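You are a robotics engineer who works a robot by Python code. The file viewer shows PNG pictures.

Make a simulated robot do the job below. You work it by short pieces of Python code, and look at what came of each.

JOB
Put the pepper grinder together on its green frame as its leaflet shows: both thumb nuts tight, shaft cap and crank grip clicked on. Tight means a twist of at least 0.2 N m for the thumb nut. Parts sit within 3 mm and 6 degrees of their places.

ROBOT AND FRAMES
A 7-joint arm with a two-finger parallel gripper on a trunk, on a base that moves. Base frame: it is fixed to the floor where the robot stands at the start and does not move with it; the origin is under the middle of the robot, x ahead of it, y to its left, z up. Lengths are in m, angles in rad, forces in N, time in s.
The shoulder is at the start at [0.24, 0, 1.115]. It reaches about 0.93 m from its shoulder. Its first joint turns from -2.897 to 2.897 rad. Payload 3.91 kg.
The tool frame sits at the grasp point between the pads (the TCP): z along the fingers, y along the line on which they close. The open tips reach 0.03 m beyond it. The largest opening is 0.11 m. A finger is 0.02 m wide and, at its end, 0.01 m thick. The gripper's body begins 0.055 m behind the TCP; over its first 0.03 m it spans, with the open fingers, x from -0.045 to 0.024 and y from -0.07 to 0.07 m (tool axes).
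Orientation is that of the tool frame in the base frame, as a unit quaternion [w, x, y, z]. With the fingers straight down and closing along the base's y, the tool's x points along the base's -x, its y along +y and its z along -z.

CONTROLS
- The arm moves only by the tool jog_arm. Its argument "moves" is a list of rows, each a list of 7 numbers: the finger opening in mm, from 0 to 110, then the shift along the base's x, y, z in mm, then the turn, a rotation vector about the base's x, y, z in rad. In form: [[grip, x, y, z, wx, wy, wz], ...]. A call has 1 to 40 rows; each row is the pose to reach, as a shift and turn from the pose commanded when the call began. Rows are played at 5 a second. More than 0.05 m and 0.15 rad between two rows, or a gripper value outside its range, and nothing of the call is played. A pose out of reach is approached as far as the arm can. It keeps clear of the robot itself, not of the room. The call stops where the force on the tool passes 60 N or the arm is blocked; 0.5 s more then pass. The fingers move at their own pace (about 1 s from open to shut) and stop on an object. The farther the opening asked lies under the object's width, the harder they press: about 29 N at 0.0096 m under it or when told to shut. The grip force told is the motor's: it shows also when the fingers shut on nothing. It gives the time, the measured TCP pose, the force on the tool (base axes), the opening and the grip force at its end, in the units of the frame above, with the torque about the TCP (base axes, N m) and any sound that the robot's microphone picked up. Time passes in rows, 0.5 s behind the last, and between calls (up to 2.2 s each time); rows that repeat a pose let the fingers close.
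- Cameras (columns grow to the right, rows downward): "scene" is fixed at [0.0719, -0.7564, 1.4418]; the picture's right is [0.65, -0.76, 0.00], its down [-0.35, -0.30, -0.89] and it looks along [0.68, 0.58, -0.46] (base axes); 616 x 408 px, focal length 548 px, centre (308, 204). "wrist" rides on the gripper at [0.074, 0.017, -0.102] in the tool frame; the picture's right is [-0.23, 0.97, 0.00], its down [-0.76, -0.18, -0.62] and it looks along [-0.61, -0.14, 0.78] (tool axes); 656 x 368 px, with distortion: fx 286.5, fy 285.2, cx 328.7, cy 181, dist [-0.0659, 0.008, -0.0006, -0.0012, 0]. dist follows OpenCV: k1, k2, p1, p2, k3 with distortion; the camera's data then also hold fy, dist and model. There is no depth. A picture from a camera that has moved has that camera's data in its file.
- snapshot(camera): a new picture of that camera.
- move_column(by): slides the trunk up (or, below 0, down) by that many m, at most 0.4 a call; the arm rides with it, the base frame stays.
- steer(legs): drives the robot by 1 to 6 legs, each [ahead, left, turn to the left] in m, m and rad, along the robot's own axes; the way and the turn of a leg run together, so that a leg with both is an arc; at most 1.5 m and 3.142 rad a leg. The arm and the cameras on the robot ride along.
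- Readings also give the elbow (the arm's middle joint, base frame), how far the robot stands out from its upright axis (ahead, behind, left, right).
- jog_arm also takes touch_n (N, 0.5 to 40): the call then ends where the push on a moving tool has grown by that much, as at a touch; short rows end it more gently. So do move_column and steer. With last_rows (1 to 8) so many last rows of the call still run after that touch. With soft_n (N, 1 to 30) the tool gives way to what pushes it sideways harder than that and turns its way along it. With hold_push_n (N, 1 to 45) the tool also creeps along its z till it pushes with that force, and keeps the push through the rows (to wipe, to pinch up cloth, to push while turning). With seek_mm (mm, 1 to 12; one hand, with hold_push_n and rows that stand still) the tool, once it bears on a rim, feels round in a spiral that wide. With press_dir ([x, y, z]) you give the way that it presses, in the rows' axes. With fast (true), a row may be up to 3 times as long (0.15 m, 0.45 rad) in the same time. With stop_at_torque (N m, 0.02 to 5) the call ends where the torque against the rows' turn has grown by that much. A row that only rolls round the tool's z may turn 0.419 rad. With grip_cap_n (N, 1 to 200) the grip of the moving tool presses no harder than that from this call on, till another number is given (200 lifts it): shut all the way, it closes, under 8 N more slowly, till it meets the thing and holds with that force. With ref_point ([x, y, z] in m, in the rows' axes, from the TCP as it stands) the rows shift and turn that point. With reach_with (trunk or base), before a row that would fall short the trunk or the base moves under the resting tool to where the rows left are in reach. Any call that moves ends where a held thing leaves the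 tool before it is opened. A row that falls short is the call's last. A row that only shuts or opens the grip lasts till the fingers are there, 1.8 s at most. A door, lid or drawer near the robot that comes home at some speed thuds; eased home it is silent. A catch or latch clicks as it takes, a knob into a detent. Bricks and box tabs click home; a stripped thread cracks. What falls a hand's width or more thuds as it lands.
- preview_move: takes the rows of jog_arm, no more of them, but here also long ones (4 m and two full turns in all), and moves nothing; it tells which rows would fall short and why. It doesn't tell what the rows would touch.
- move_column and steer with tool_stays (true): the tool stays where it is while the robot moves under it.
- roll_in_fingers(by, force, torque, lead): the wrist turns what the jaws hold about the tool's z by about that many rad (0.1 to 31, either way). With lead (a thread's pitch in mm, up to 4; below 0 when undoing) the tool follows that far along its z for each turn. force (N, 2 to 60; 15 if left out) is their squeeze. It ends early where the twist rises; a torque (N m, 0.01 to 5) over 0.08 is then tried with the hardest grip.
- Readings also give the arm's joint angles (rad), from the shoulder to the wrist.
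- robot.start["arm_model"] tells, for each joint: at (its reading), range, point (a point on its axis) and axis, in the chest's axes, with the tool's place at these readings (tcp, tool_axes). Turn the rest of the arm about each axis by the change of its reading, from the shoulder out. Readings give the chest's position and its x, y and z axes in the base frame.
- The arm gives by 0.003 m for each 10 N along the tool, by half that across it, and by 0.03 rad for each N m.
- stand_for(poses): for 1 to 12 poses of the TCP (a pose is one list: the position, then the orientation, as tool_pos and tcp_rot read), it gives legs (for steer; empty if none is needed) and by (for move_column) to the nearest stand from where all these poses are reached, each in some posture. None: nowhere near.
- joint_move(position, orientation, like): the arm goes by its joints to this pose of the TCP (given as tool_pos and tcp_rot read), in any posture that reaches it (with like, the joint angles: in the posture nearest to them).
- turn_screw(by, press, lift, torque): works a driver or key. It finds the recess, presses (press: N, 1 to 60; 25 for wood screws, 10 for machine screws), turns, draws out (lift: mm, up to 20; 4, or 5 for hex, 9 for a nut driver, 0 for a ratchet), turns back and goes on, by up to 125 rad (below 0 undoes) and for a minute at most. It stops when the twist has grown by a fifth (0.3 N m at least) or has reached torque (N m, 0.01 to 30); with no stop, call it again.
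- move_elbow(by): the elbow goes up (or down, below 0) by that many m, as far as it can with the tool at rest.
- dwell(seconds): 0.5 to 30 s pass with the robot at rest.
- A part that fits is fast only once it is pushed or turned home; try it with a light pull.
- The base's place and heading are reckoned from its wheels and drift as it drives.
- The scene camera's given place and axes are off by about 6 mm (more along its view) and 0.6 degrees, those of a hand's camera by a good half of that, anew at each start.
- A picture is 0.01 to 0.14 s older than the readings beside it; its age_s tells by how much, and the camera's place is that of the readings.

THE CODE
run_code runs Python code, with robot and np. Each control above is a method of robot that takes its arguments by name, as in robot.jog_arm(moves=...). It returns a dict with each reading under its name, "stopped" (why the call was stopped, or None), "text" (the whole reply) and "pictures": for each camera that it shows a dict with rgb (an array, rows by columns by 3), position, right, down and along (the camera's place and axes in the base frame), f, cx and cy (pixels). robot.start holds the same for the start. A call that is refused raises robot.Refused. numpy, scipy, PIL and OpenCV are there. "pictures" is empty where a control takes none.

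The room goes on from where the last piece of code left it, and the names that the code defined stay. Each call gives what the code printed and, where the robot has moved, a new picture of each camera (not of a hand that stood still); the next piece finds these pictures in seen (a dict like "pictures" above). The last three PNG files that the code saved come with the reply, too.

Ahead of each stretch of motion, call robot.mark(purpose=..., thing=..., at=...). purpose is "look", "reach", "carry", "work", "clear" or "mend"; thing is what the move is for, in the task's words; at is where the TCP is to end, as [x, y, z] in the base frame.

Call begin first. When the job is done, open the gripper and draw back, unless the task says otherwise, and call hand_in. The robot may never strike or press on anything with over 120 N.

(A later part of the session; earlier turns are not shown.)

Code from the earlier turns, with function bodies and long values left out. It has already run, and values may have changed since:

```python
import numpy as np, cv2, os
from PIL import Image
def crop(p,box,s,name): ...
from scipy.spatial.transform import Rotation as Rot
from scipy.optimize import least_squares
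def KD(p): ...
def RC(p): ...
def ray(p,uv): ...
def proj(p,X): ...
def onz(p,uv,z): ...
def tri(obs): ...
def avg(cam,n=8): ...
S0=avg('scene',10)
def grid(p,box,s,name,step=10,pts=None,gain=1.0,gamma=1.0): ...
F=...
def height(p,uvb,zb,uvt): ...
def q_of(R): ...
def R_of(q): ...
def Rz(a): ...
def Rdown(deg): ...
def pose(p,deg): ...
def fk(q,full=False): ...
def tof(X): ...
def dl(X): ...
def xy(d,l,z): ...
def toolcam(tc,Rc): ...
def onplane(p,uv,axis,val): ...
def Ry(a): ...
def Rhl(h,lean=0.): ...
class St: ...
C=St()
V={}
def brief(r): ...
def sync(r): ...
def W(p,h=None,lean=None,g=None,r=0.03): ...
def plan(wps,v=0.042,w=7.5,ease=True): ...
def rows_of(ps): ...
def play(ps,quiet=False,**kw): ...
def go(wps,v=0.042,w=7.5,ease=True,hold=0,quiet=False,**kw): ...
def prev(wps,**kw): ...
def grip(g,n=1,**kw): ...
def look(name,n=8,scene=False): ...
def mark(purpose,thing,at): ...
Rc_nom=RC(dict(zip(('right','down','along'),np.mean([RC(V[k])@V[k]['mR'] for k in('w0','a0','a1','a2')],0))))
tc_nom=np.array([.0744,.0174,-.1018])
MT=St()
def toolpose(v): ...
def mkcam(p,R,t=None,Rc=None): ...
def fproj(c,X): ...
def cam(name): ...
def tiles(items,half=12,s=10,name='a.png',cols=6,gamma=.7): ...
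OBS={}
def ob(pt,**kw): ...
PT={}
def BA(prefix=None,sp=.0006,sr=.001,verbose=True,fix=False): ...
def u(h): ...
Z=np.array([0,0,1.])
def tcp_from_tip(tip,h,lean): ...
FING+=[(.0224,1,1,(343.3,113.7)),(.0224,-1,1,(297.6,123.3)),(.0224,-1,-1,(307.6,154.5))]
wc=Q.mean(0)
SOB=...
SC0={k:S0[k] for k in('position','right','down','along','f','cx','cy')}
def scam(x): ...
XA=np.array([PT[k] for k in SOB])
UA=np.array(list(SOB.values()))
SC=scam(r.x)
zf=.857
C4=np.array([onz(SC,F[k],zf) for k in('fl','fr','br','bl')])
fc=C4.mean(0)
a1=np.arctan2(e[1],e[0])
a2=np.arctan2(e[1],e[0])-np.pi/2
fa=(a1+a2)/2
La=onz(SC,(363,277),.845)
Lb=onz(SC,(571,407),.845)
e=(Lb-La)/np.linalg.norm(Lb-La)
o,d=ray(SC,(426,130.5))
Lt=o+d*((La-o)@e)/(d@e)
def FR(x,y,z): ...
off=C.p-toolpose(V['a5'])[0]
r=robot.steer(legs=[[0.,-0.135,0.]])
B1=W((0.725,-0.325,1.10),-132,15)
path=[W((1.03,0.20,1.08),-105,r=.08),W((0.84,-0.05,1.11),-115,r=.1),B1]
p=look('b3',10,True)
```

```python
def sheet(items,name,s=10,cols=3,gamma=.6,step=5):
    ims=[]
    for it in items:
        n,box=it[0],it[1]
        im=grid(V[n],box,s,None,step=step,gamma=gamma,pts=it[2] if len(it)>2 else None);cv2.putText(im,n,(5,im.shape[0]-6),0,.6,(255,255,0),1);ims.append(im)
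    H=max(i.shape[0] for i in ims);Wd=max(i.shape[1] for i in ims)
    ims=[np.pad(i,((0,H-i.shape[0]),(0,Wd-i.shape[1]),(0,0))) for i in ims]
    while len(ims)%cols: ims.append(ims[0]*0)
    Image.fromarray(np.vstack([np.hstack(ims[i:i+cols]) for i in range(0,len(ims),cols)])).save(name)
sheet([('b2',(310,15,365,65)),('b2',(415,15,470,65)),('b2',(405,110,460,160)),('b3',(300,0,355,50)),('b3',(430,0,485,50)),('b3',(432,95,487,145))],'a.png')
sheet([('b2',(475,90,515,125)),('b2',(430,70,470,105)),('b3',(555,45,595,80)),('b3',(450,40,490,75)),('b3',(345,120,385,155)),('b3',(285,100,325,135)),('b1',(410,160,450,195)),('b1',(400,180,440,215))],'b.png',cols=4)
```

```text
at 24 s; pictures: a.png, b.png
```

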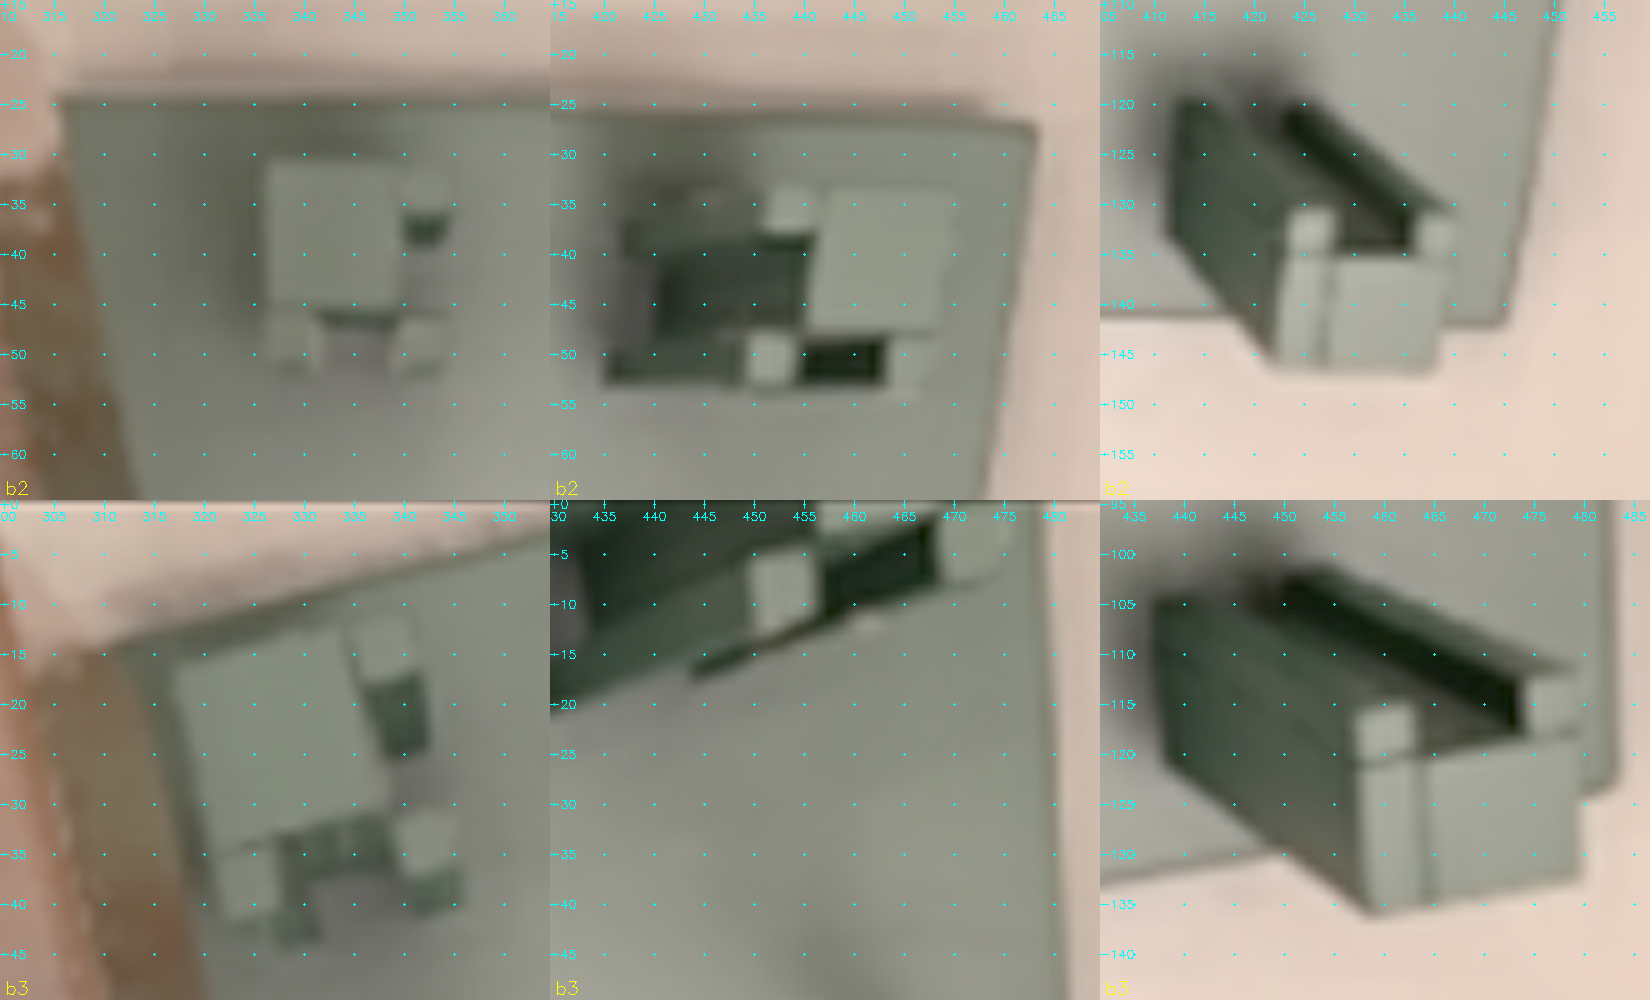

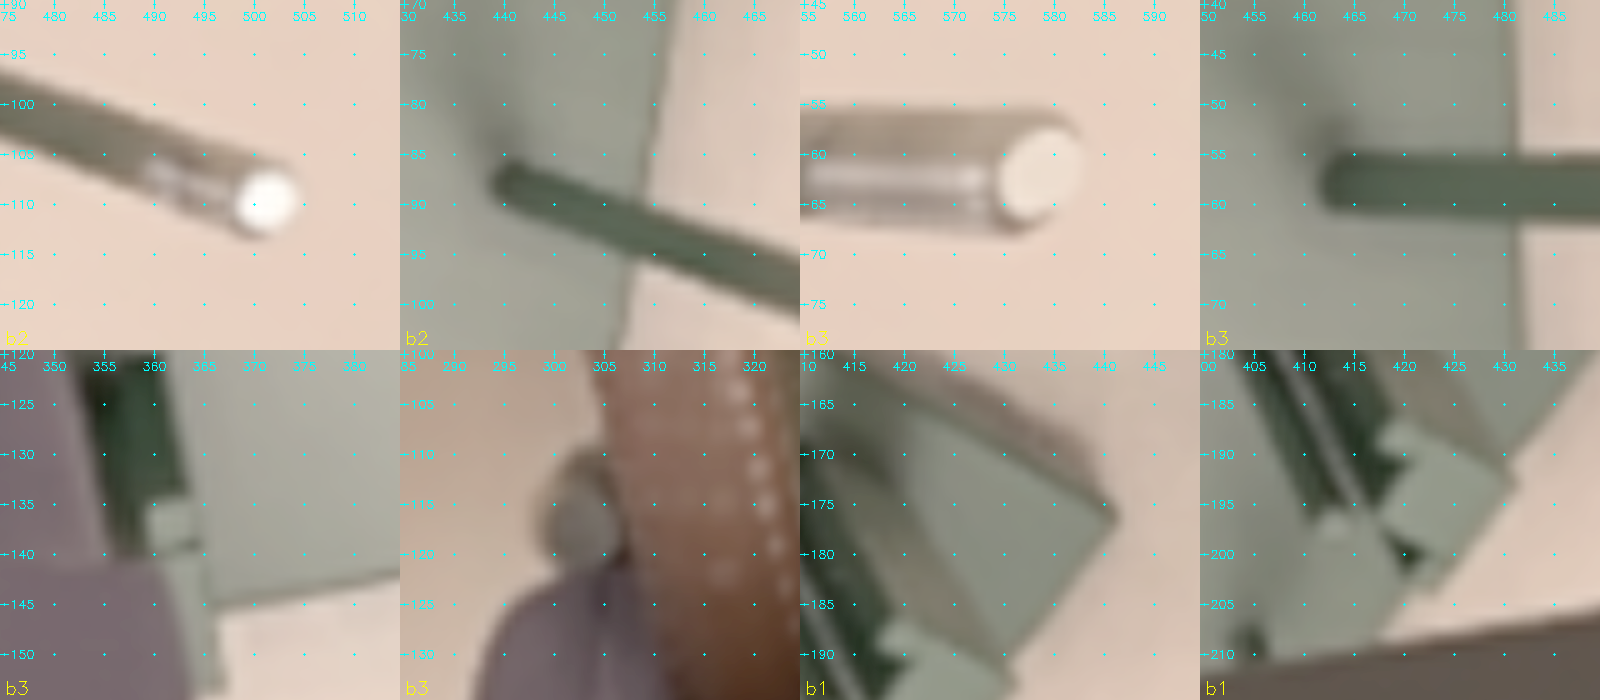

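```python
FOB=[]  # (view, kind, sx, sy, uv)
def fo(v,*L):
    for k,sx,sy,uv in L:FOB.append((v,k,sx,sy,np.array(uv,float)))
fo('b2',('pl',1,1,(305.3,24.0)),('pl',1,-1,(463.5,26.8)),('pl',-1,-1,(445,142.3)),('oo',1,1,(326,30.3)),('lii',1,1,(351.5,48.3)),('lio',1,1,(328.5,48.3)),('loi',1,1,(352,33.2)),
   ('lii',1,-1,(436.6,50.5)),('loi',1,-1,(438.7,35.5)),('lio',1,-1,(450.7,50.9)),('oo',1,-1,(455.5,33.4)),('lii',-1,-1,(425.7,132.6)),('lio',-1,-1,(438.2,132.8)),('oi',-1,-1,(421.8,146.9)),('oo',-1,-1,(438.2,147.1)),('rt',0,-1,(501.2,109.7)),('rf',0,-1,(441,87.8)))
fo('b3',('oo',1,1,(316.8,15.8)),('lio',1,1,(324.5,38.2)),('lii',1,1,(342.2,33.8)),('loi',1,1,(337.9,14.6)),('lii',1,-1,(452.8,8.8)),('lio',1,-1,(471.8,3.8)),('lii',-1,-1,(460.2,117.8)),('lio',-1,-1,(477,114.9)),('oi',-1,-1,(458.3,136.3)),('oo',-1,-1,(479.9,132.7)),('pl',-1,-1,(483.5,123.3)),('lii',-1,1,(361.5,136.8)),('oi',-1,1,(367.3,153.8)),('rt',0,-1,(578.6,62)),('rf',0,-1,(464.3,57.9)),('rt',0,1,(303.2,117)))
fo('b1',('pl',1,-1,(441.7,176.4)),('oo',1,-1,(431.5,193)),('loi',1,-1,(419.5,188.5)),('lii',1,-1,(413,197.2)))
FD=dict(px=68.,py=85.,o=55.,i=39.,li=41.,lo=53.,H=60.,ry=68.,rh=150.)
def fpt(k,sx,sy,D):
    if callable(k):return np.array(k(D),float)
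    return np.array({'pl':(sx*D['px'],sy*D['py'],0),'oo':(sx*D['o'],sy*D['o'],D['H']),'oi':(sx*D['o'],sy*D['i'],D['H']),'lii':(sx*D['li'],sy*D['li'],D['H']),'lio':(sx*D['li'],sy*D['lo'],D['H']),'loi':(sx*D['lo'],sy*D['li'],D['H']),'rt':(0,sy*D['ry'],D['rh']),'rf':(0,sy*D['ry'],0)}[k],float)
def BA2(sp=.0008,sr=.0012,verbose=True):
    global fc,fa
    names=[k for k in OBS if len(OBS[k])>=2]
    views=sorted({v for k in names for v in OBS[k]}|{o[0] for o in FOB})
    tp={v:toolpose(V[v]) for v in views}
    X0=np.array([PT[k] if k in PT else tri([(cam(v),np.array(uv,float)) for v,uv in OBS[k].items()])[0] for k in names])
    nv=len(views);fk_=list(FD);nf=4+len(fk_);o=9+6*nv
    byv={v:([(j,OBS[k][v]) for j,k in enumerate(names) if v in OBS[k]],[f for f in FOB if f[0]==v]) for v in views}
    FU=np.array([f[3] for f in FING]);Fa=np.array([f[:3] for f in FING])
    def un(x):
        return tc_nom+x[:3],Rc_nom@Rot.from_rotvec(x[3:6]).as_matrix(),x[6:9],x[9:o].reshape(nv,6),x[o:o+nf],x[o+nf:].reshape(-1,3)
    def res(x,detail=False):
        t,Rc,fg,ad,fp,X=un(x);D=dict(zip(fk_,fp[4:]*1e3));Rf=Rz(fp[3]);Rs=Rot.from_rotvec(ad[:,3:]).as_matrix();E=[];L=[]
        for i,v in enumerate(views):
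            c=mkcam(tp[v][0]+ad[i,:3],Rs[i]@tp[v][1],t,Rc);a,b=byv[v]
            Xs=[X[j] for j,_ in a]+[fp[:3]+Rf@fpt(*f[1:4],D)*1e-3 for f in b];U=[uv for _,uv in a]+[f[4] for f in b]
            E.append(fproj(c,np.array(Xs))-np.array(U))
            if detail:L+=[(v,names[j]) for j,_ in a]+[f[:4] for f in b]
        E=np.vstack(E)
        f=fproj(toolcam(t,Rc),np.c_[Fa[:,2]*(.01+fg[0]),Fa[:,1]*(Fa[:,0]/2+fg[1]),np.full(len(Fa),.03+fg[2])])-FU
        if detail:return E,L,f
        return np.r_[E.ravel()/.3,f.ravel()/.5,x[:3]/.003,x[3:6]/.007,fg/[.001,.001,.0015],(ad/([sp]*3+[sr]*3)).ravel(),(fp[4:]-np.array(list(FD.values()))*1e-3)/.01]
    x0=np.r_[MT.t-tc_nom,Rot.from_matrix(Rc_nom.T@MT.R).as_rotvec(),MT.fg,np.ravel([V[v].get('adj',np.zeros(6)) for v in views]),fc,fa,np.array(list(FD.values()))*1e-3,X0.ravel()]
    r=least_squares(res,x0,x_scale=1e-3,loss='soft_l1',f_scale=2.)
    t,Rc,fg,ad,fp,X=un(r.x);MT.t,MT.R,MT.fg=t,Rc,fg;fc=fp[:3].copy();fa=fp[3];FD.update(zip(fk_,fp[4:]*1e3))
    for i,v in enumerate(views):V[v]['adj']=ad[i]
    for j,k in enumerate(names):PT[k]=X[j]
    E,L,f=res(r.x,True);sd=np.sqrt(np.diag(np.linalg.pinv(r.jac.T@r.jac)))
    print('mount',t,'rot deg',np.degrees(r.x[3:6]).round(2),'sd',(sd[:3]*1e3).round(2),np.degrees(sd[3:6]).round(2),'fg',(fg*1e3).round(2),'rms',np.sqrt(np.mean(E**2)).round(2),'frms',np.sqrt(np.mean(f**2)).round(2))
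    print('frame',fc,np.degrees(fa).round(2),(sd[o:o+3]*1e3).round(2),{k:round(float(v),1) for k,v in FD.items()})
    if verbose:
        for i,v in enumerate(views):print(v,(ad[i,:3]*1e3).round(2),np.degrees(ad[i,3:]).round(2))
    print('big',[(l,e.round(1)) for l,e in zip(L,E) if np.abs(e).max()>.8])
BA2()
print(cam('b3')['tp'],tof(cam('b3')['tp']))
sheet([('b3',(270,0,340,60)),('b2',(270,0,340,60)),('b1',(270,0,340,60)),('a4',(270,0,340,60))],'a.png',cols=2)
sheet([('b3_s',(335,235,385,300)),('b2_s',(335,190,385,255))],'b.png',cols=2,s=14)
```

```text
mount [ 0.072   0.018  -0.1013] rot deg [0.17 0.06 0.32] sd [0.39 0.34 1.39] [0.12 0.08 0.11] fg [-0.33  0.75  0.53] rms 1.19 frms 0.37
frame [ 0.6432 -0.4242  0.8467] 7.19 [0.83 0.82 3.47] {'px': 68.8, 'py': 86.9, 'o': 57.3, 'i': 39.3, 'li': 41.3, 'lo': 55.1, 'H': 61.9, 'ry': 70.1, 'rh': 150.7}
a0 [ 0.04  0.35 -0.31] [ 0.03 -0.   -0.04]
a1 [-0.53 -1.13 -0.28] [-0.03  0.02  0.  ]
a2 [-0.15  0.7   0.01] [0.01 0.02 0.04]
a3 [ 0.66 -0.06  0.62] [-0.   -0.01  0.  ]
b1 [ 0.01  0.59 -0.18] [ 0.01 -0.   -0.  ]
b2 [-0.62 -0.5  -0.48] [-0.04  0.08 -0.01]
b3 [ 0.6  -0.07  0.69] [-0.03 -0.1   0.01]
big [(('b2', 'pl', 1, 1), array([6.2, 0.1])), (('b2', 'oo', 1, 1), array([9.2, 0.2])), (('b2', 'lio', 1, 1), array([8.7, 0. ]))]
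[ 0.6176 -0.3668  1.0322] [-18.2368  60.1826 185.4725]
at 24 s; pictures: a.png, b.png
```

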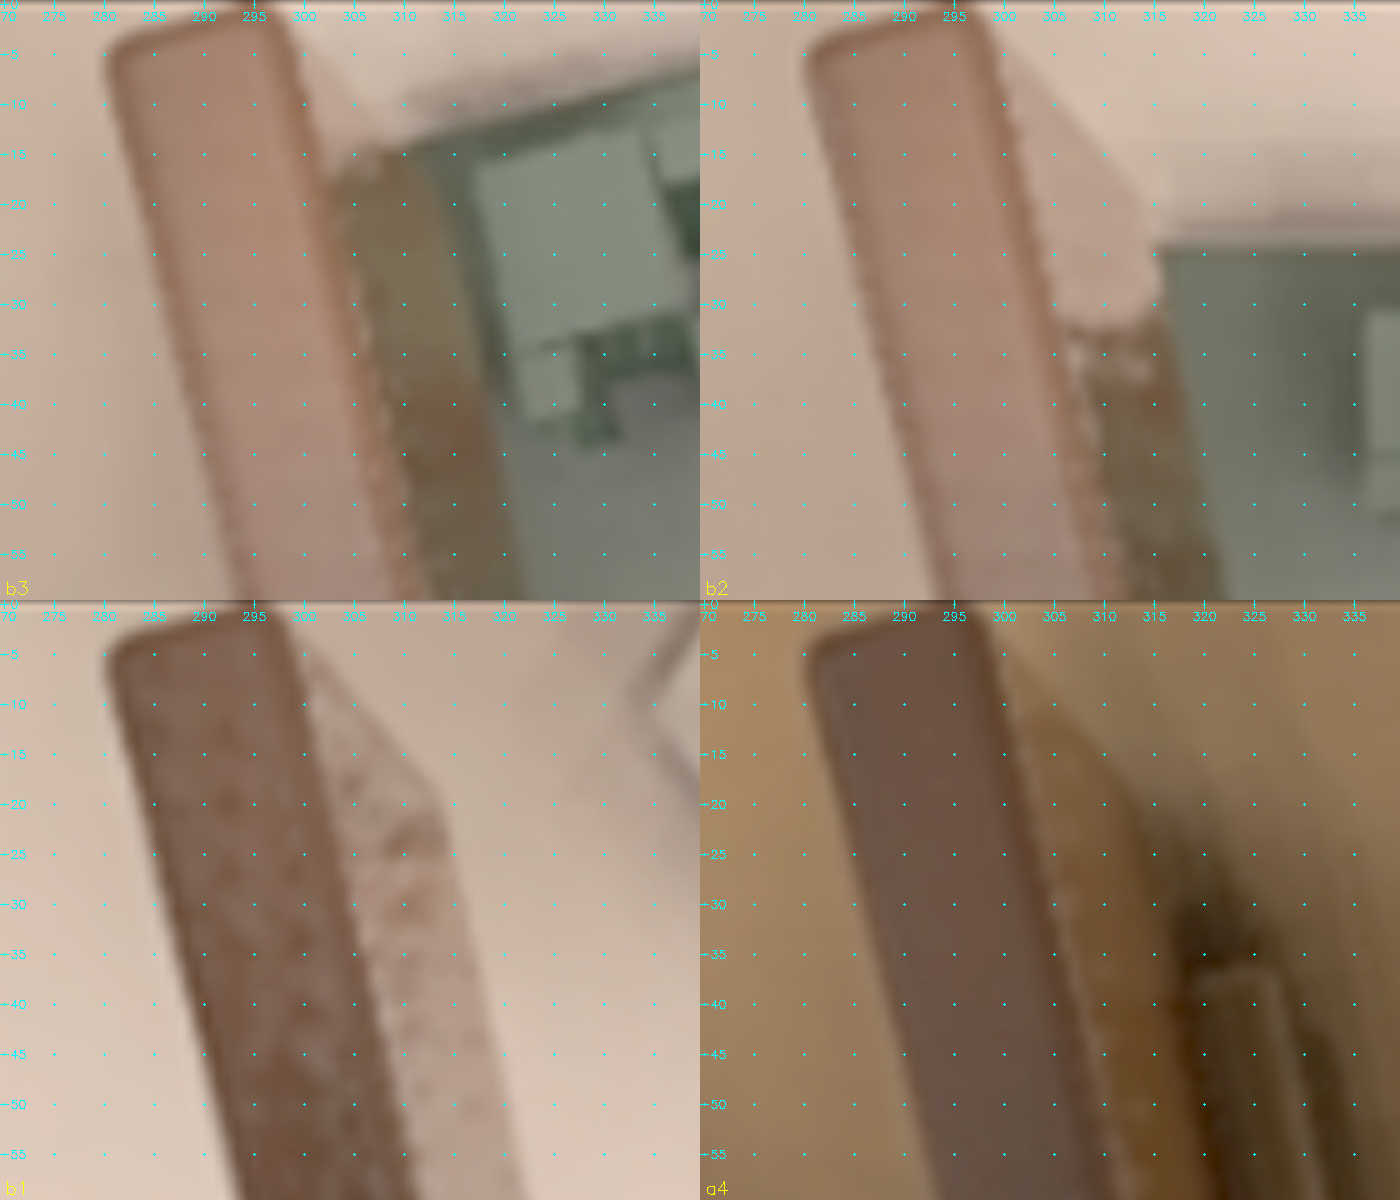

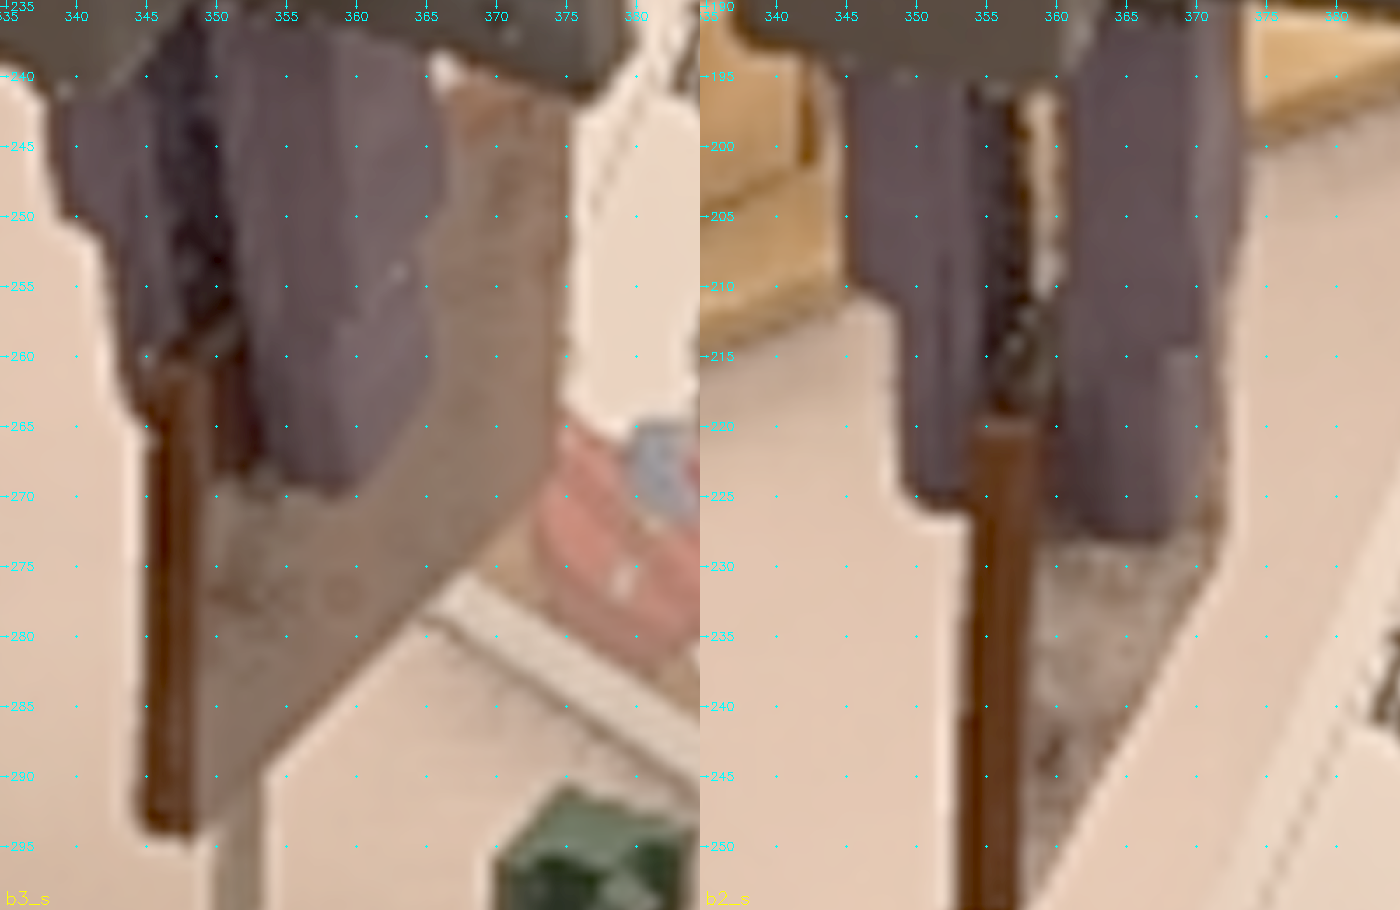

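```python
FOB[:]=[f for f in FOB if f[:4] not in(('b2','pl',1,1),('b2','oo',1,1),('b2','lio',1,1))]
fo('b2',('oo',1,1,(336,30.3)),('lio',1,1,(338.5,48.3)))
BA2()
c=cam('b3');print(c['tp'],tof(c['tp']))
T=toolcam(MT.t,MT.R)
# wall in hand: centre(top) in tool, lean
def wall_pts(x,L=83.5,Hh=58.,t=7.):
    # x: cx,cy,cz (top centre, tool mm), pitch
    Rw=Ry(-x[3]);return lambda a,b,c:(np.array(x[:3])+Rw@np.array([a*L/2,b*t/2,c*Hh]))*1e-3
c4=cam('a4');c3=cam('a3')
wt=c4['tR'].T@(wc-c4['tp']);print('wall top centre in tool from pick',wt*1e3, 'down dir',c4['tR'].T@-Z)
f=wall_pts(np.r_[wt*1e3,np.radians(15)]);print(fproj(T,np.array([f(1,-1,0),f(1,1,0),f(1,1,1),f(-1,-1,0),f(-1,1,0),f(0,-1,0),f(0,1,0)])))
sheet([('b3',(290,80,350,200)),('b1',(290,80,350,200))],'a.png',cols=2)
```

```text
mount [ 0.0717  0.0186 -0.1015] rot deg [-0.06 -0.02  0.26] sd [0.38 0.33 1.37] [0.12 0.08 0.11] fg [-0.35  0.73  0.16] rms 0.18 frms 0.36
frame [ 0.6434 -0.4236  0.8487] 7.17 [0.83 0.8  3.36] {'px': 68.3, 'py': 85.4, 'o': 57.0, 'i': 39.0, 'li': 41.1, 'lo': 54.6, 'H': 60.7, 'ry': 69.2, 'rh': 150.3}
a0 [ 0.15  0.79 -0.17] [ 0.04 -0.01 -0.03]
a1 [-0.5  -1.1  -0.15] [-0.04  0.02  0.01]
a2 [-0.23  0.48  0.01] [0.01 0.01 0.03]
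a3 [ 0.59 -0.27  0.32] [-0.01 -0.01 -0.  ]
b1 [-0.04  0.4  -0.19] [ 0.01  0.01 -0.  ]
b2 [-0.66 -0.28 -0.05] [-0.02  0.06  0.03]
b3 [ 0.71 -0.11  0.24] [-0.01 -0.09 -0.03]
big []
[ 0.6177 -0.3668  1.0317] [-18.405   59.5179 183.01  ]
wall top centre in tool from pick [22.5858 -0.4187 18.8441] down dir [-0.2646 -0.0003  0.9644]
[[278.7094   3.1799]
 [295.5625  -1.4006]
 [312.0151  16.9274]
 [324.9176 188.6719]
 [338.6367 186.2839]
 [304.2898 105.8871]
 [319.5274 102.577 ]]
at 24 s; pictures: a.png
```

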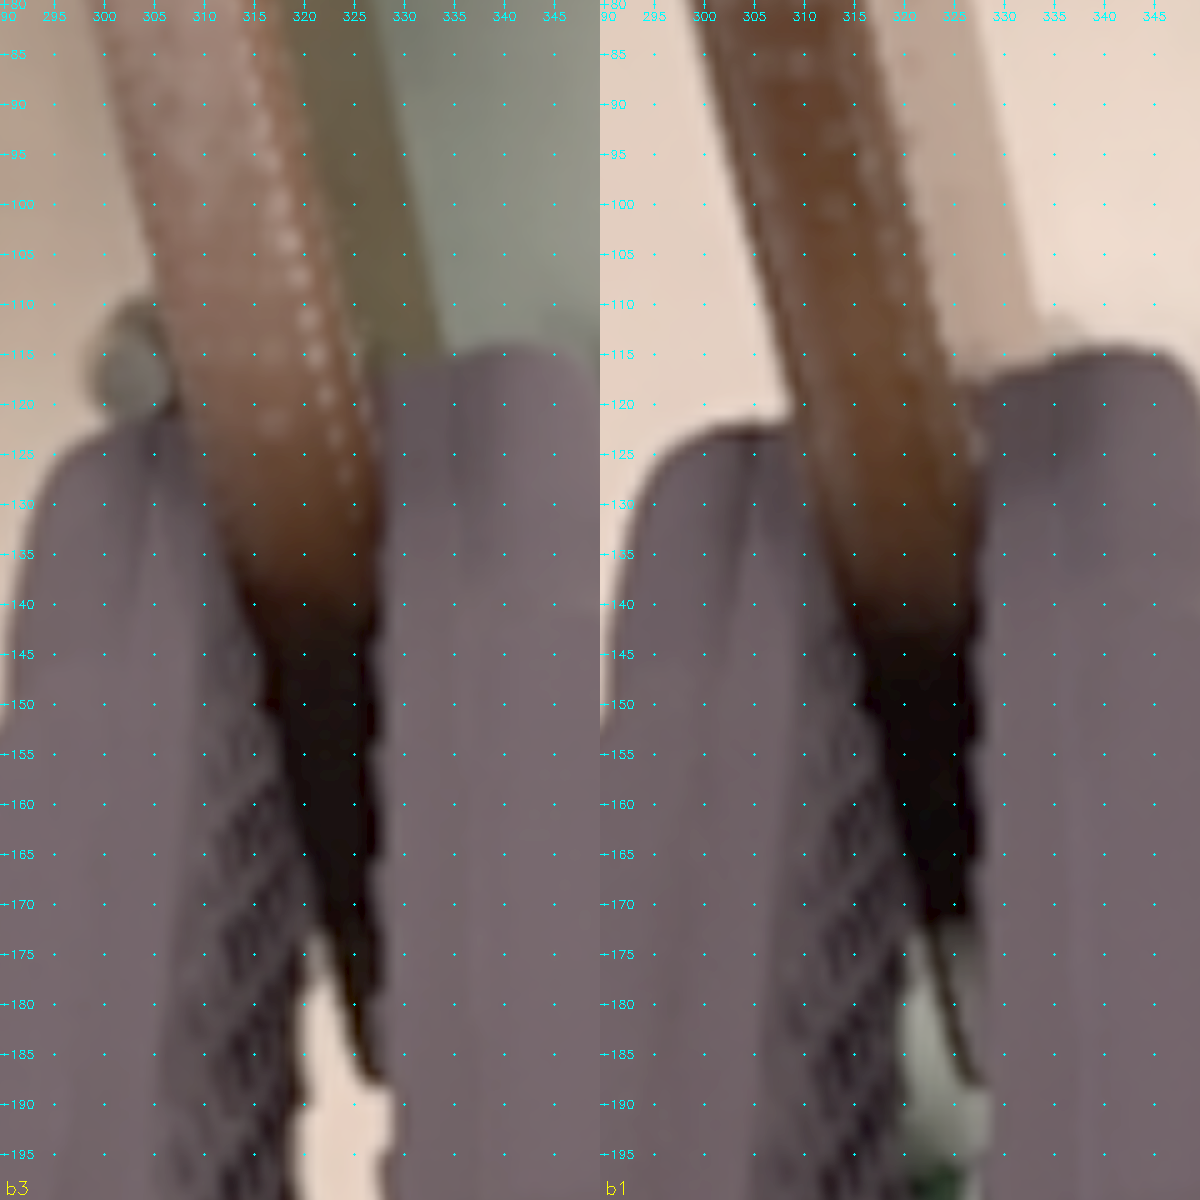

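```python
def hl_of(R):
    y=R[:,1];h=np.degrees(np.arctan2(y[1],y[0]))-90;h=C.h+((h-C.h+180)%360-180)
    Rr=Rhl(h).T@R;return h,np.degrees(np.arctan2(Rr[0,2],Rr[2,2])),np.degrees(np.arcsin(y[2]))
wt=np.array([22.4,0,18.8])*1e-3;hf=np.degrees(fa)-180
need=FR(0,47.9,60.7+8+58)-Rhl(hf,15.3)@wt
print(need-c['tp'],hl_of(c['tR']))
go([W(C.p+(need-c['tp'])*[.8,.8,.3],r=.008),W(C.p+need-c['tp'],hf,15.3)],v=.02)
p=look('b4',10,True)
def fmodel(D=FD):
    L=[(k,sx,sy) for k in('oo','lii','lio','loi','pl') for sx in(1,-1) for sy in(1,-1) if not(k=='loi' and sx<0)]+[(k,0,s) for k in('rt','rf') for s in(1,-1)]
    return np.array([FR(*fpt(*l,D)) for l in L])
grid(p,(260,0,540,220),5.5,'a.png',step=10,gamma=.6,pts=fproj(cam('b4'),fmodel()))
grid(V['b4_s'],(325,255,405,370),10,'b.png',step=10,gamma=.6)
```

```text
[-0.0066 -0.0125 -0.0441] (np.float64(-173.04269095478782), np.float64(15.044199007099525), np.float64(-0.06364397237578498))
time: 25.5 | tool_pos: [0.6114, -0.3804, 0.9875] | contact_force: [0.8, -0.4, 0.0] | torque: [-0.01, 0.04, 0.0] | width: 0.0069 | gripper_force: 28.7 | joint angles: [0.344, 1.868, 1.639, 1.754, -1.674, -1.651, 0.721] | joints allow a turn about the tool's z of: [2.269, -3.665] | robot x, y, heading: [0.2622, 0.1726, -0.223] | chest position: [0.4004, 0.143, 1.1138]
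  cmd [ 0.6124 -0.3827  0.9879] h -172.83 meas-cmd mm [-1.   2.3 -0.4] rot deg [-0.13 -0.03 -0.13]
b4 cam in meas tool [ 0.0744  0.0169 -0.1018] in cmd tool [ 0.0736  0.0144 -0.1017]
at 25 s; pictures: scene, wrist, a.png, b.png
```

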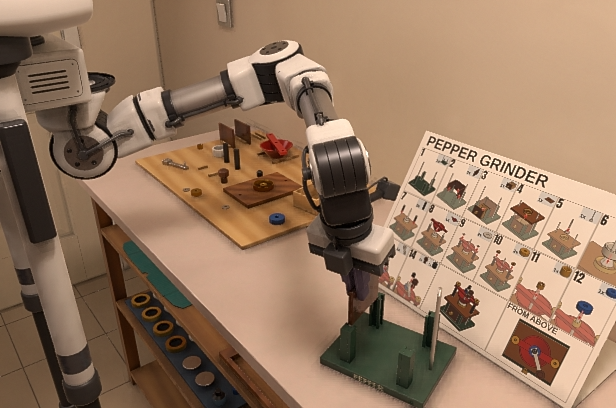

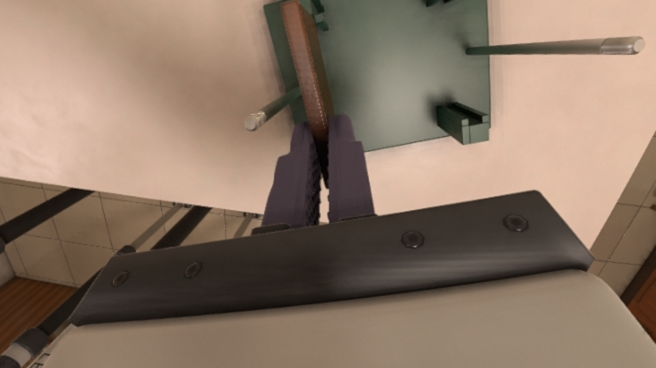

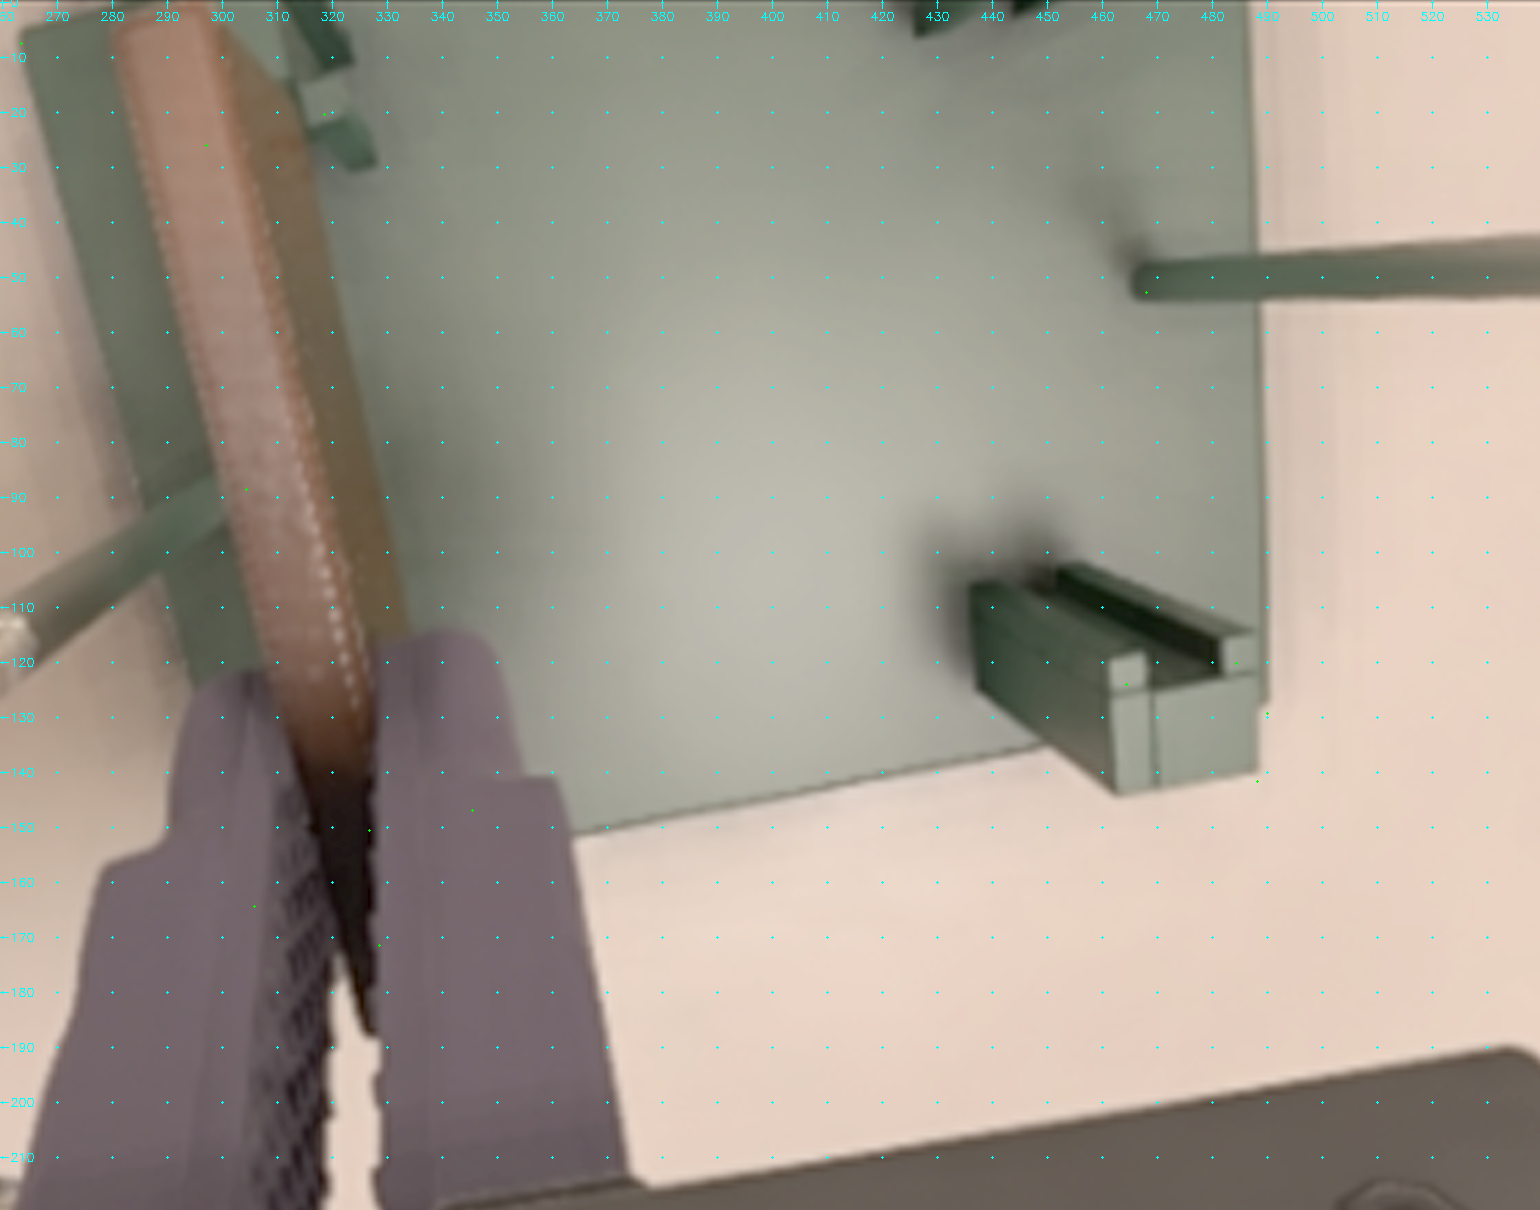

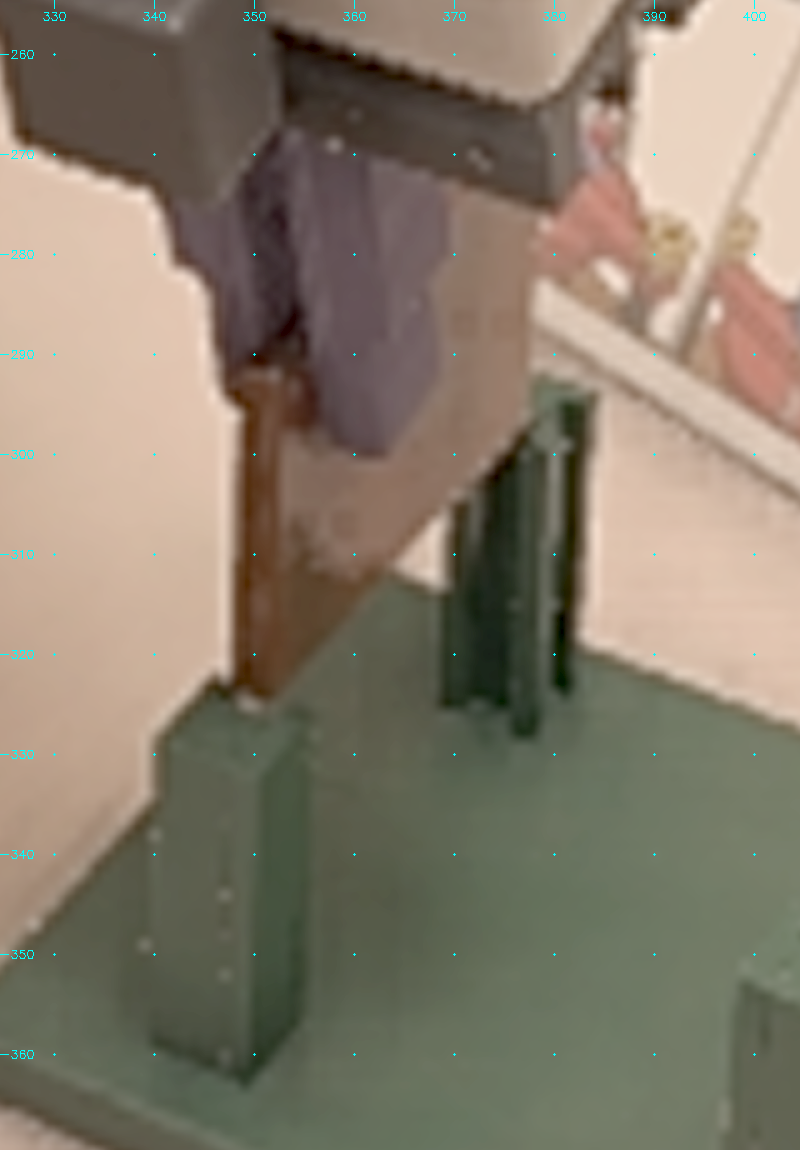

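```python
from scipy.spatial import ConvexHull
from scipy.ndimage import map_coordinates,gaussian_filter
def seg(a,b,n=8,m=.1):
    a=np.array(a,float);b=np.array(b,float);t=np.linspace(m,1-m,n)[:,None];d=(b-a)/np.linalg.norm(b-a)
    return a+(b-a)*t,np.tile(d,(n,1))
def circ(c,r,n=36,a0=0,a1=360,R=np.eye(3)):
    a=np.radians(np.linspace(a0,a1,n,endpoint=(a1-a0)%360!=0));return np.array(c,float)+r*np.c_[np.cos(a),np.sin(a),0*a]@R.T,np.c_[-np.sin(a),np.cos(a),0*a]@R.T
def cylsil(c,a,b,r,n=10,m=.05):
    a=np.array(a,float);b=np.array(b,float);d=(b-a)/np.linalg.norm(b-a);v=c['position']-a;v=v-d*(v@d);L=np.linalg.norm(v);v/=L;w=np.cross(d,v);s=r/L
    return [seg(a+o,b+o,n,m) for o in (r*(v*s+k*w*np.sqrt(1-s*s)) for k in(1,-1))]
def poly(P,n=8,m=.1): return [seg(P[i],P[(i+1)%len(P)],n,m) for i in range(len(P))]
def boxp(lo,hi,f=lambda *x:np.array(x)): return np.array([f(x,y,z) for x in(lo[0],hi[0]) for y in(lo[1],hi[1]) for z in(lo[2],hi[2])])
def cylp(a,b,r,r2=None): return np.vstack([circ(a,r,16)[0],circ(b,r if r2 is None else r2,16)[0]])
def hidden(c,X,solids,back=.003):
    o=c['position'];D=X-o;L=np.linalg.norm(D,axis=1);hid=np.zeros(len(X),bool)
    for S in solids:
        E=ConvexHull(S).equations;n0=E[:,:3]@o+E[:,3];nd=D@E[:,:3].T
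        with np.errstate(all='ignore'):t=-n0/nd
        t0=np.where(nd<0,t,0).max(1);t1=np.minimum(np.where(nd>0,t,9).min(1),1-back/L);hid|=t0<t1
    return hid
def hand_solids(c,w):
    f=lambda *x:c['tp']+c['tR']@np.array(x)*1e-3;w=w*500
    S=[boxp((-40,-58,-100),(25,58,-53),f)]
    for s in(1,-1):S+=[boxp((-11,s*(w-.3),-60),(11,s*(w+12.5),31.5),f),boxp((-11,s*(w-.3),-60),(11,s*(w+18.5),6),f),boxp((-15,s*(w+1),-60),(15,s*(w+20),-39),f)]
    return S
def edge_meas(img,U,N,rng_,pol=None):
    ts=np.arange(-rng_-1,rng_+1.01,.25);xs=U[:,:1]+N[:,:1]*ts;ys=U[:,1:]+N[:,1:]*ts
    pr=0
    for k in(-.7,0,.7): pr=pr+np.stack([map_coordinates(img[...,ch],[ys+k*N[:,:1],xs-k*N[:,1:]],order=3,prefilter=False,mode='nearest') for ch in range(3)],-1)/3
    g3=(pr[:,4:]-pr[:,:-4]);g=np.linalg.norm(g3,axis=2)/np.sqrt(3);t=ts[2:-2]
    pk=np.zeros_like(g,bool);pk[:,1:-1]=(g[:,1:-1]>=g[:,:-2])&(g[:,1:-1]>=g[:,2:])
    sc=g*np.exp(-.5*(t/(rng_*.9))**2)*pk;i=np.clip(sc.argmax(1),1,len(t)-2);j=np.arange(len(U))
    a,b,d=g[j,i-1],g[j,i],g[j,i+1];off=np.clip((a-d)/(2*(a-2*b+d)-1e-9),-1,1)
    return t[i]+off*.25,b*(sc.max(1)>0)
def efit(build,x0,sig,imgs,ranges=(4,2.5,1.5),gmin=3.,show=None,sp=.35):
    # build(x) -> list of (cam, curves, solids), one for each image
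    x=np.array(x0,float);x0=x.copy();sig=np.array(sig,float);I=[im.astype(float) for im in imgs]
    for rg in ranges:
        M=[]
        for (c,cur,sol),im in zip(build(x),I):
            X=np.vstack([k[0] for k in cur]);Tn=np.vstack([k[1] for k in cur]);U=fproj(c,X);t=fproj(c,X+Tn*1e-4)-U;t/=np.linalg.norm(t,axis=1)[:,None];N=np.c_[t[:,1],-t[:,0]]
            Xc=(X-c['position'])@c['along']
            ok=(U[:,0]>2)&(U[:,0]<im.shape[1]-3)&(U[:,1]>2)&(U[:,1]<im.shape[0]-3)&~hidden(c,X,sol)&(Xc>0)&(np.linalg.norm(X-c['position'],axis=1)<Xc*2)
            d,g=edge_meas(im,U,N,rg);ok&=g>gmin
            M.append((ok,N,U+N*d[:,None],np.sqrt(np.clip(g/12,0,1))))
        def res(y,det=False):
            xx=x0+y*sig;E=[]
            for (c,cur,_),(ok,N,Um,wt) in zip(build(xx),M):
                U=fproj(c,np.vstack([k[0] for k in cur]));E.append((((U-Um)*N).sum(1)*(1 if det else wt))[ok])
            return E if det else np.r_[np.concatenate(E)/sp,y]
        def loss(z):
            n=len(sig);r=np.empty((3,len(z)));k=1.5**2*max(1,rg/1.5)**2;r[0]=k*np.log1p(z/k);r[1]=1/(1+z/k);r[2]=-1/k/(1+z/k)**2
            r[0,-n:]=z[-n:];r[1,-n:]=1;r[2,-n:]=0;return r
        r=least_squares(res,(x-x0)/sig+1e-6,loss=loss,diff_step=None,method='trf',max_nfev=30);x=x0+r.x*sig
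    E=res(r.x,True);sd=np.sqrt(np.diag(np.linalg.pinv(r.jac.T@r.jac)))*sig
    print('efit n',[len(e) for e in E],'med',[round(float(np.median(np.abs(e))),2) if len(e) else None for e in E])
    out=[(fproj(c,np.vstack([k[0] for k in cur]))[m[0]]) for (c,cur,_),m in zip(build(x),M)]
    return x,sd,out
def frame_curves(c,walls=()):
    D=FD;o,i,H=D['o'],D['i'],D['H'];lw=4.4
    cur=poly([FR(sx*D['px'],sy*D['py'],0) for sx,sy in((1,1),(1,-1),(-1,-1),(-1,1))],16,.04);sol=[]
    for sx in(1,-1):
        for sy in(1,-1):
            f=lambda x,y,z=H:FR(sx*x,sy*y,z)
            cur+=[seg(f(o,i+lw),f(o,o),4,.2),seg(f(i+lw,o),f(o,o),4,.2)]
            if sx<0:cur+=[seg(f(i+lw,i),f(o,i),4,.2)]
            cur+=poly([f(i,i),f(i+lw,i),f(i+lw,i+lw),f(i,i+lw)],1,.5)
            sol.append(boxp((i-1,i-1,0),(o+1,o+1,H-.5),f))
    for s in(1,-1):
        cur+=cylsil(c,FR(0,s*D['ry'],5),FR(0,s*D['ry'],D['rh']-3),.003,14)
        cur.append(circ(FR(0,s*D['ry'],D['rh']),RTIP,12))
    return cur,sol
RTIP=.0022
def adjcam(name,x):
    p,R=toolpose(V[name]);p=p+x[:3];R=Rot.from_rotvec(x[3:6]).as_matrix()@R;c=mkcam(p,R);c['tp']=p;c['tR']=R;return c
def locate(name,curves,held=lambda c:[],sp=.0012,sr=.0015,ranges=(4,2.5,1.5),box=(200,0,656,230),s=3.4,out='a.png'):
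    def build(x):
        c=adjcam(name,x);cur,sol=curves(c);return [(c,cur,sol+hand_solids(c,V[name]['width'])+held(c))]
    x,sd,o=efit(build,np.zeros(6),[sp]*3+[sr]*3,[V[name]['rgb']],ranges);V[name]['adj']=x
    c=cam(name);print(name,'adj mm',(x[:3]*1e3).round(2),'deg',np.degrees(x[3:]).round(2),'sd',(sd[:3]*1e3).round(2),'tcp in frame',tof(c['tp']).round(2),'hl',np.round(hl_of(c['tR']),2))
    if out:grid(V[name],box,s,out,step=20,gamma=.6,pts=o[0])
    return c
def wall_solid(c,wt,lean):
    Rw=Ry(-np.radians(lean));return boxp((-43,-4.5,-1),(43,4.5,59),lambda *x:c['tp']+c['tR']@(wt+Rw@np.array(x)*1e-3))
for n in('b3','b4'):
    c=locate(n,frame_curves,lambda c:[wall_solid(c,wt,15.3)])
    dn=c['tR']@np.array([-.2646,0,.9644]);al=c['tR']@np.array([.9644,0,.2646]);tc=c['tp']+c['tR']@wt
    print([tof(tc+dn*.058+s*al*.0416).round(2) for s in(1,-1)])
```

```text
efit n [101] med [0.25]
b3 adj mm [ 0.72 -0.39 -0.07] deg [ 0.08 -0.1  -0.05] sd [0.11 0.11 0.21] tcp in frame [-18.43  59.25 182.7 ] hl [-173.07   15.07   -0.16]
[array([ 49.41,  59.16, 112.17]), array([-33.79,  59.5 , 112.57])]
efit n [117] med [0.22]
b4 adj mm [-1.27 -0.18 -1.13] deg [-0.02  0.05 -0.01] sd [0.05 0.08 0.12] tcp in frame [-27.47  47.32 137.64] hl [-173.06   15.31    0.17]
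[array([40.67, 46.84, 67.4 ]), array([-42.53,  47.17,  67.44])]
at 25 s; pictures: a.png
```

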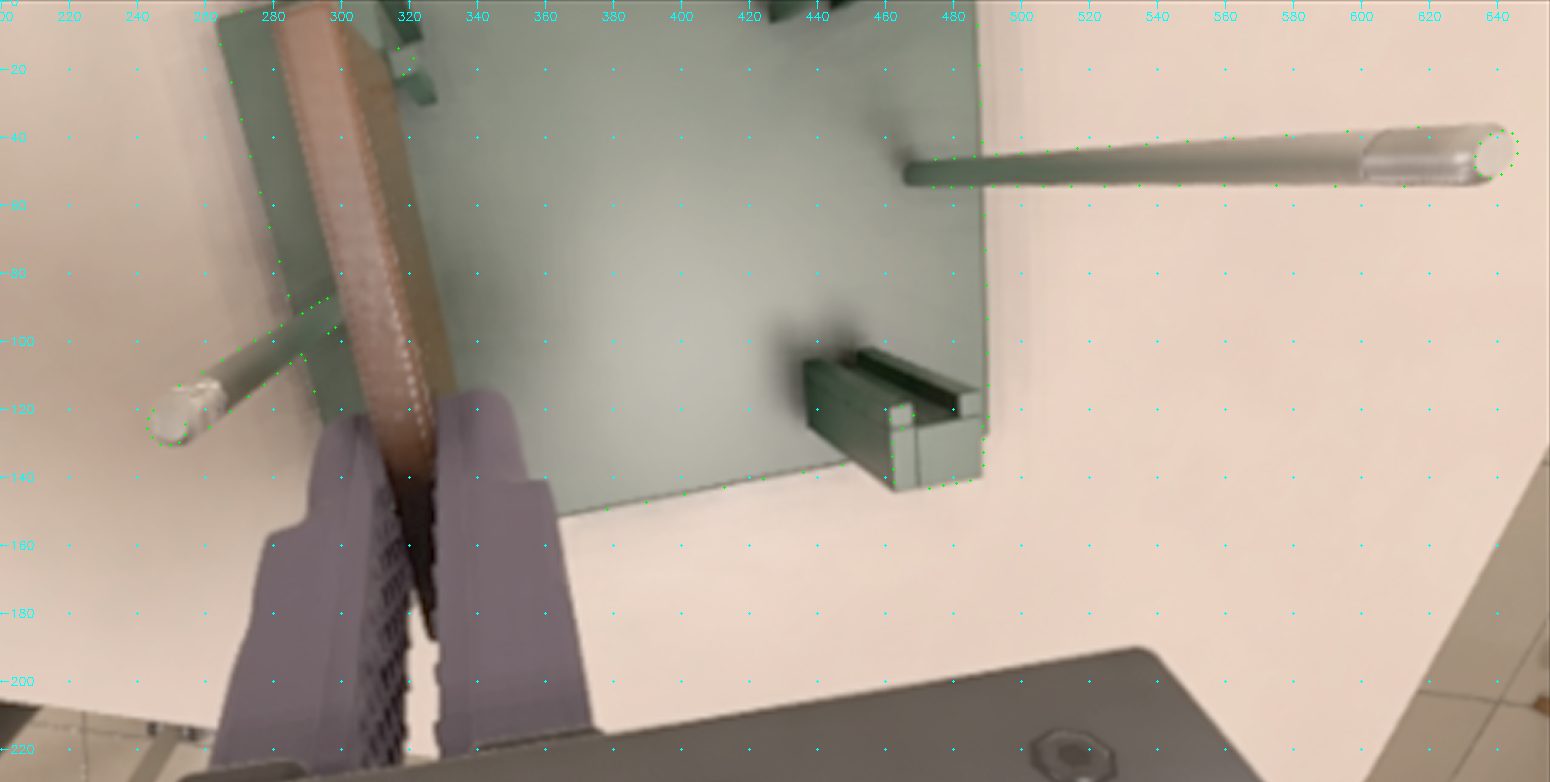

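```python
def fv(x,y,z): return Rz(fa)@np.array([x,y,z])*1e-3
p0=C.p.copy();mark('carry','wall panel',p0+fv(.9,.8,-67))
r=go([W(p0+fv(.9,.8,-2),C.h+.2,r=0),W(p0+fv(.9,.8,-71))],v=.005,ease=False,touch_n=4)
p=look('b5',8,True);c=locate('b5',frame_curves,lambda c:[wall_solid(c,wt,15.3)])
def wall_report(c):
    s_,c_=np.sin(np.radians(wl)),np.cos(np.radians(wl))
    dn=c['tR']@np.array([-s_,0,c_]);al=c['tR']@np.array([c_,0,s_]);tc=c['tp']+c['tR']@wt
    B=[tof(tc+dn*.058+s*al*.0416) for s in(1,-1)];print('foot',[b.round(2) for b in B],'mid',np.mean(B,0).round(2));return B
wl=15.3;wall_report(c)
grid(V['b5_s'],(325,255,405,370),10,'b.png',step=10,gamma=.6)
```

```text
time: 29.0 | tool_pos: [0.6119, -0.3796, 0.9262] | contact_force: [0.3, -1.1, 1.2] | torque: [-0.01, -0.01, -0.03] | width: 0.0069 | gripper_force: 29.3 | joint angles: [0.358, 1.801, 1.735, 1.775, -1.592, -1.571, 0.679] | joints allow a turn about the tool's z of: [2.269, -3.665] | robot x, y, heading: [0.2622, 0.1726, -0.223] | chest position: [0.3999, 0.1418, 1.1134] | stopped in row 15: the force on the tool changed by as much as was asked; the commanded pose now lies on the row's line, as far along as the tool got
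  cmd [ 0.6132 -0.3818  0.9169] h -172.63 meas-cmd mm [-1.3  2.2  9.3] rot deg [-0.38 -0.16 -0.13]
STOPPED: stopped in row 15: the force on the tool changed by as much as was asked; the commanded pose now lies on the row's line, as far along as the tool got
b5 cam in meas tool [ 0.074   0.0158 -0.1014] in cmd tool [ 0.074   0.0158 -0.1014]
efit n [92] med [0.16]
b5 adj mm [-0.58 -1.28 -1.82] deg [-0.01 -0.1  -0.05] sd [0.04 0.04 0.1 ] tcp in frame [-26.95  47.99  75.21] hl [-172.84   15.43    0.4 ]
foot [array([41.38, 47.5 ,  5.15]), array([-41.82,  47.51,   4.96])] mid [-0.22 47.51  5.05]
at 29 s; pictures: scene, wrist, a.png, b.png
```

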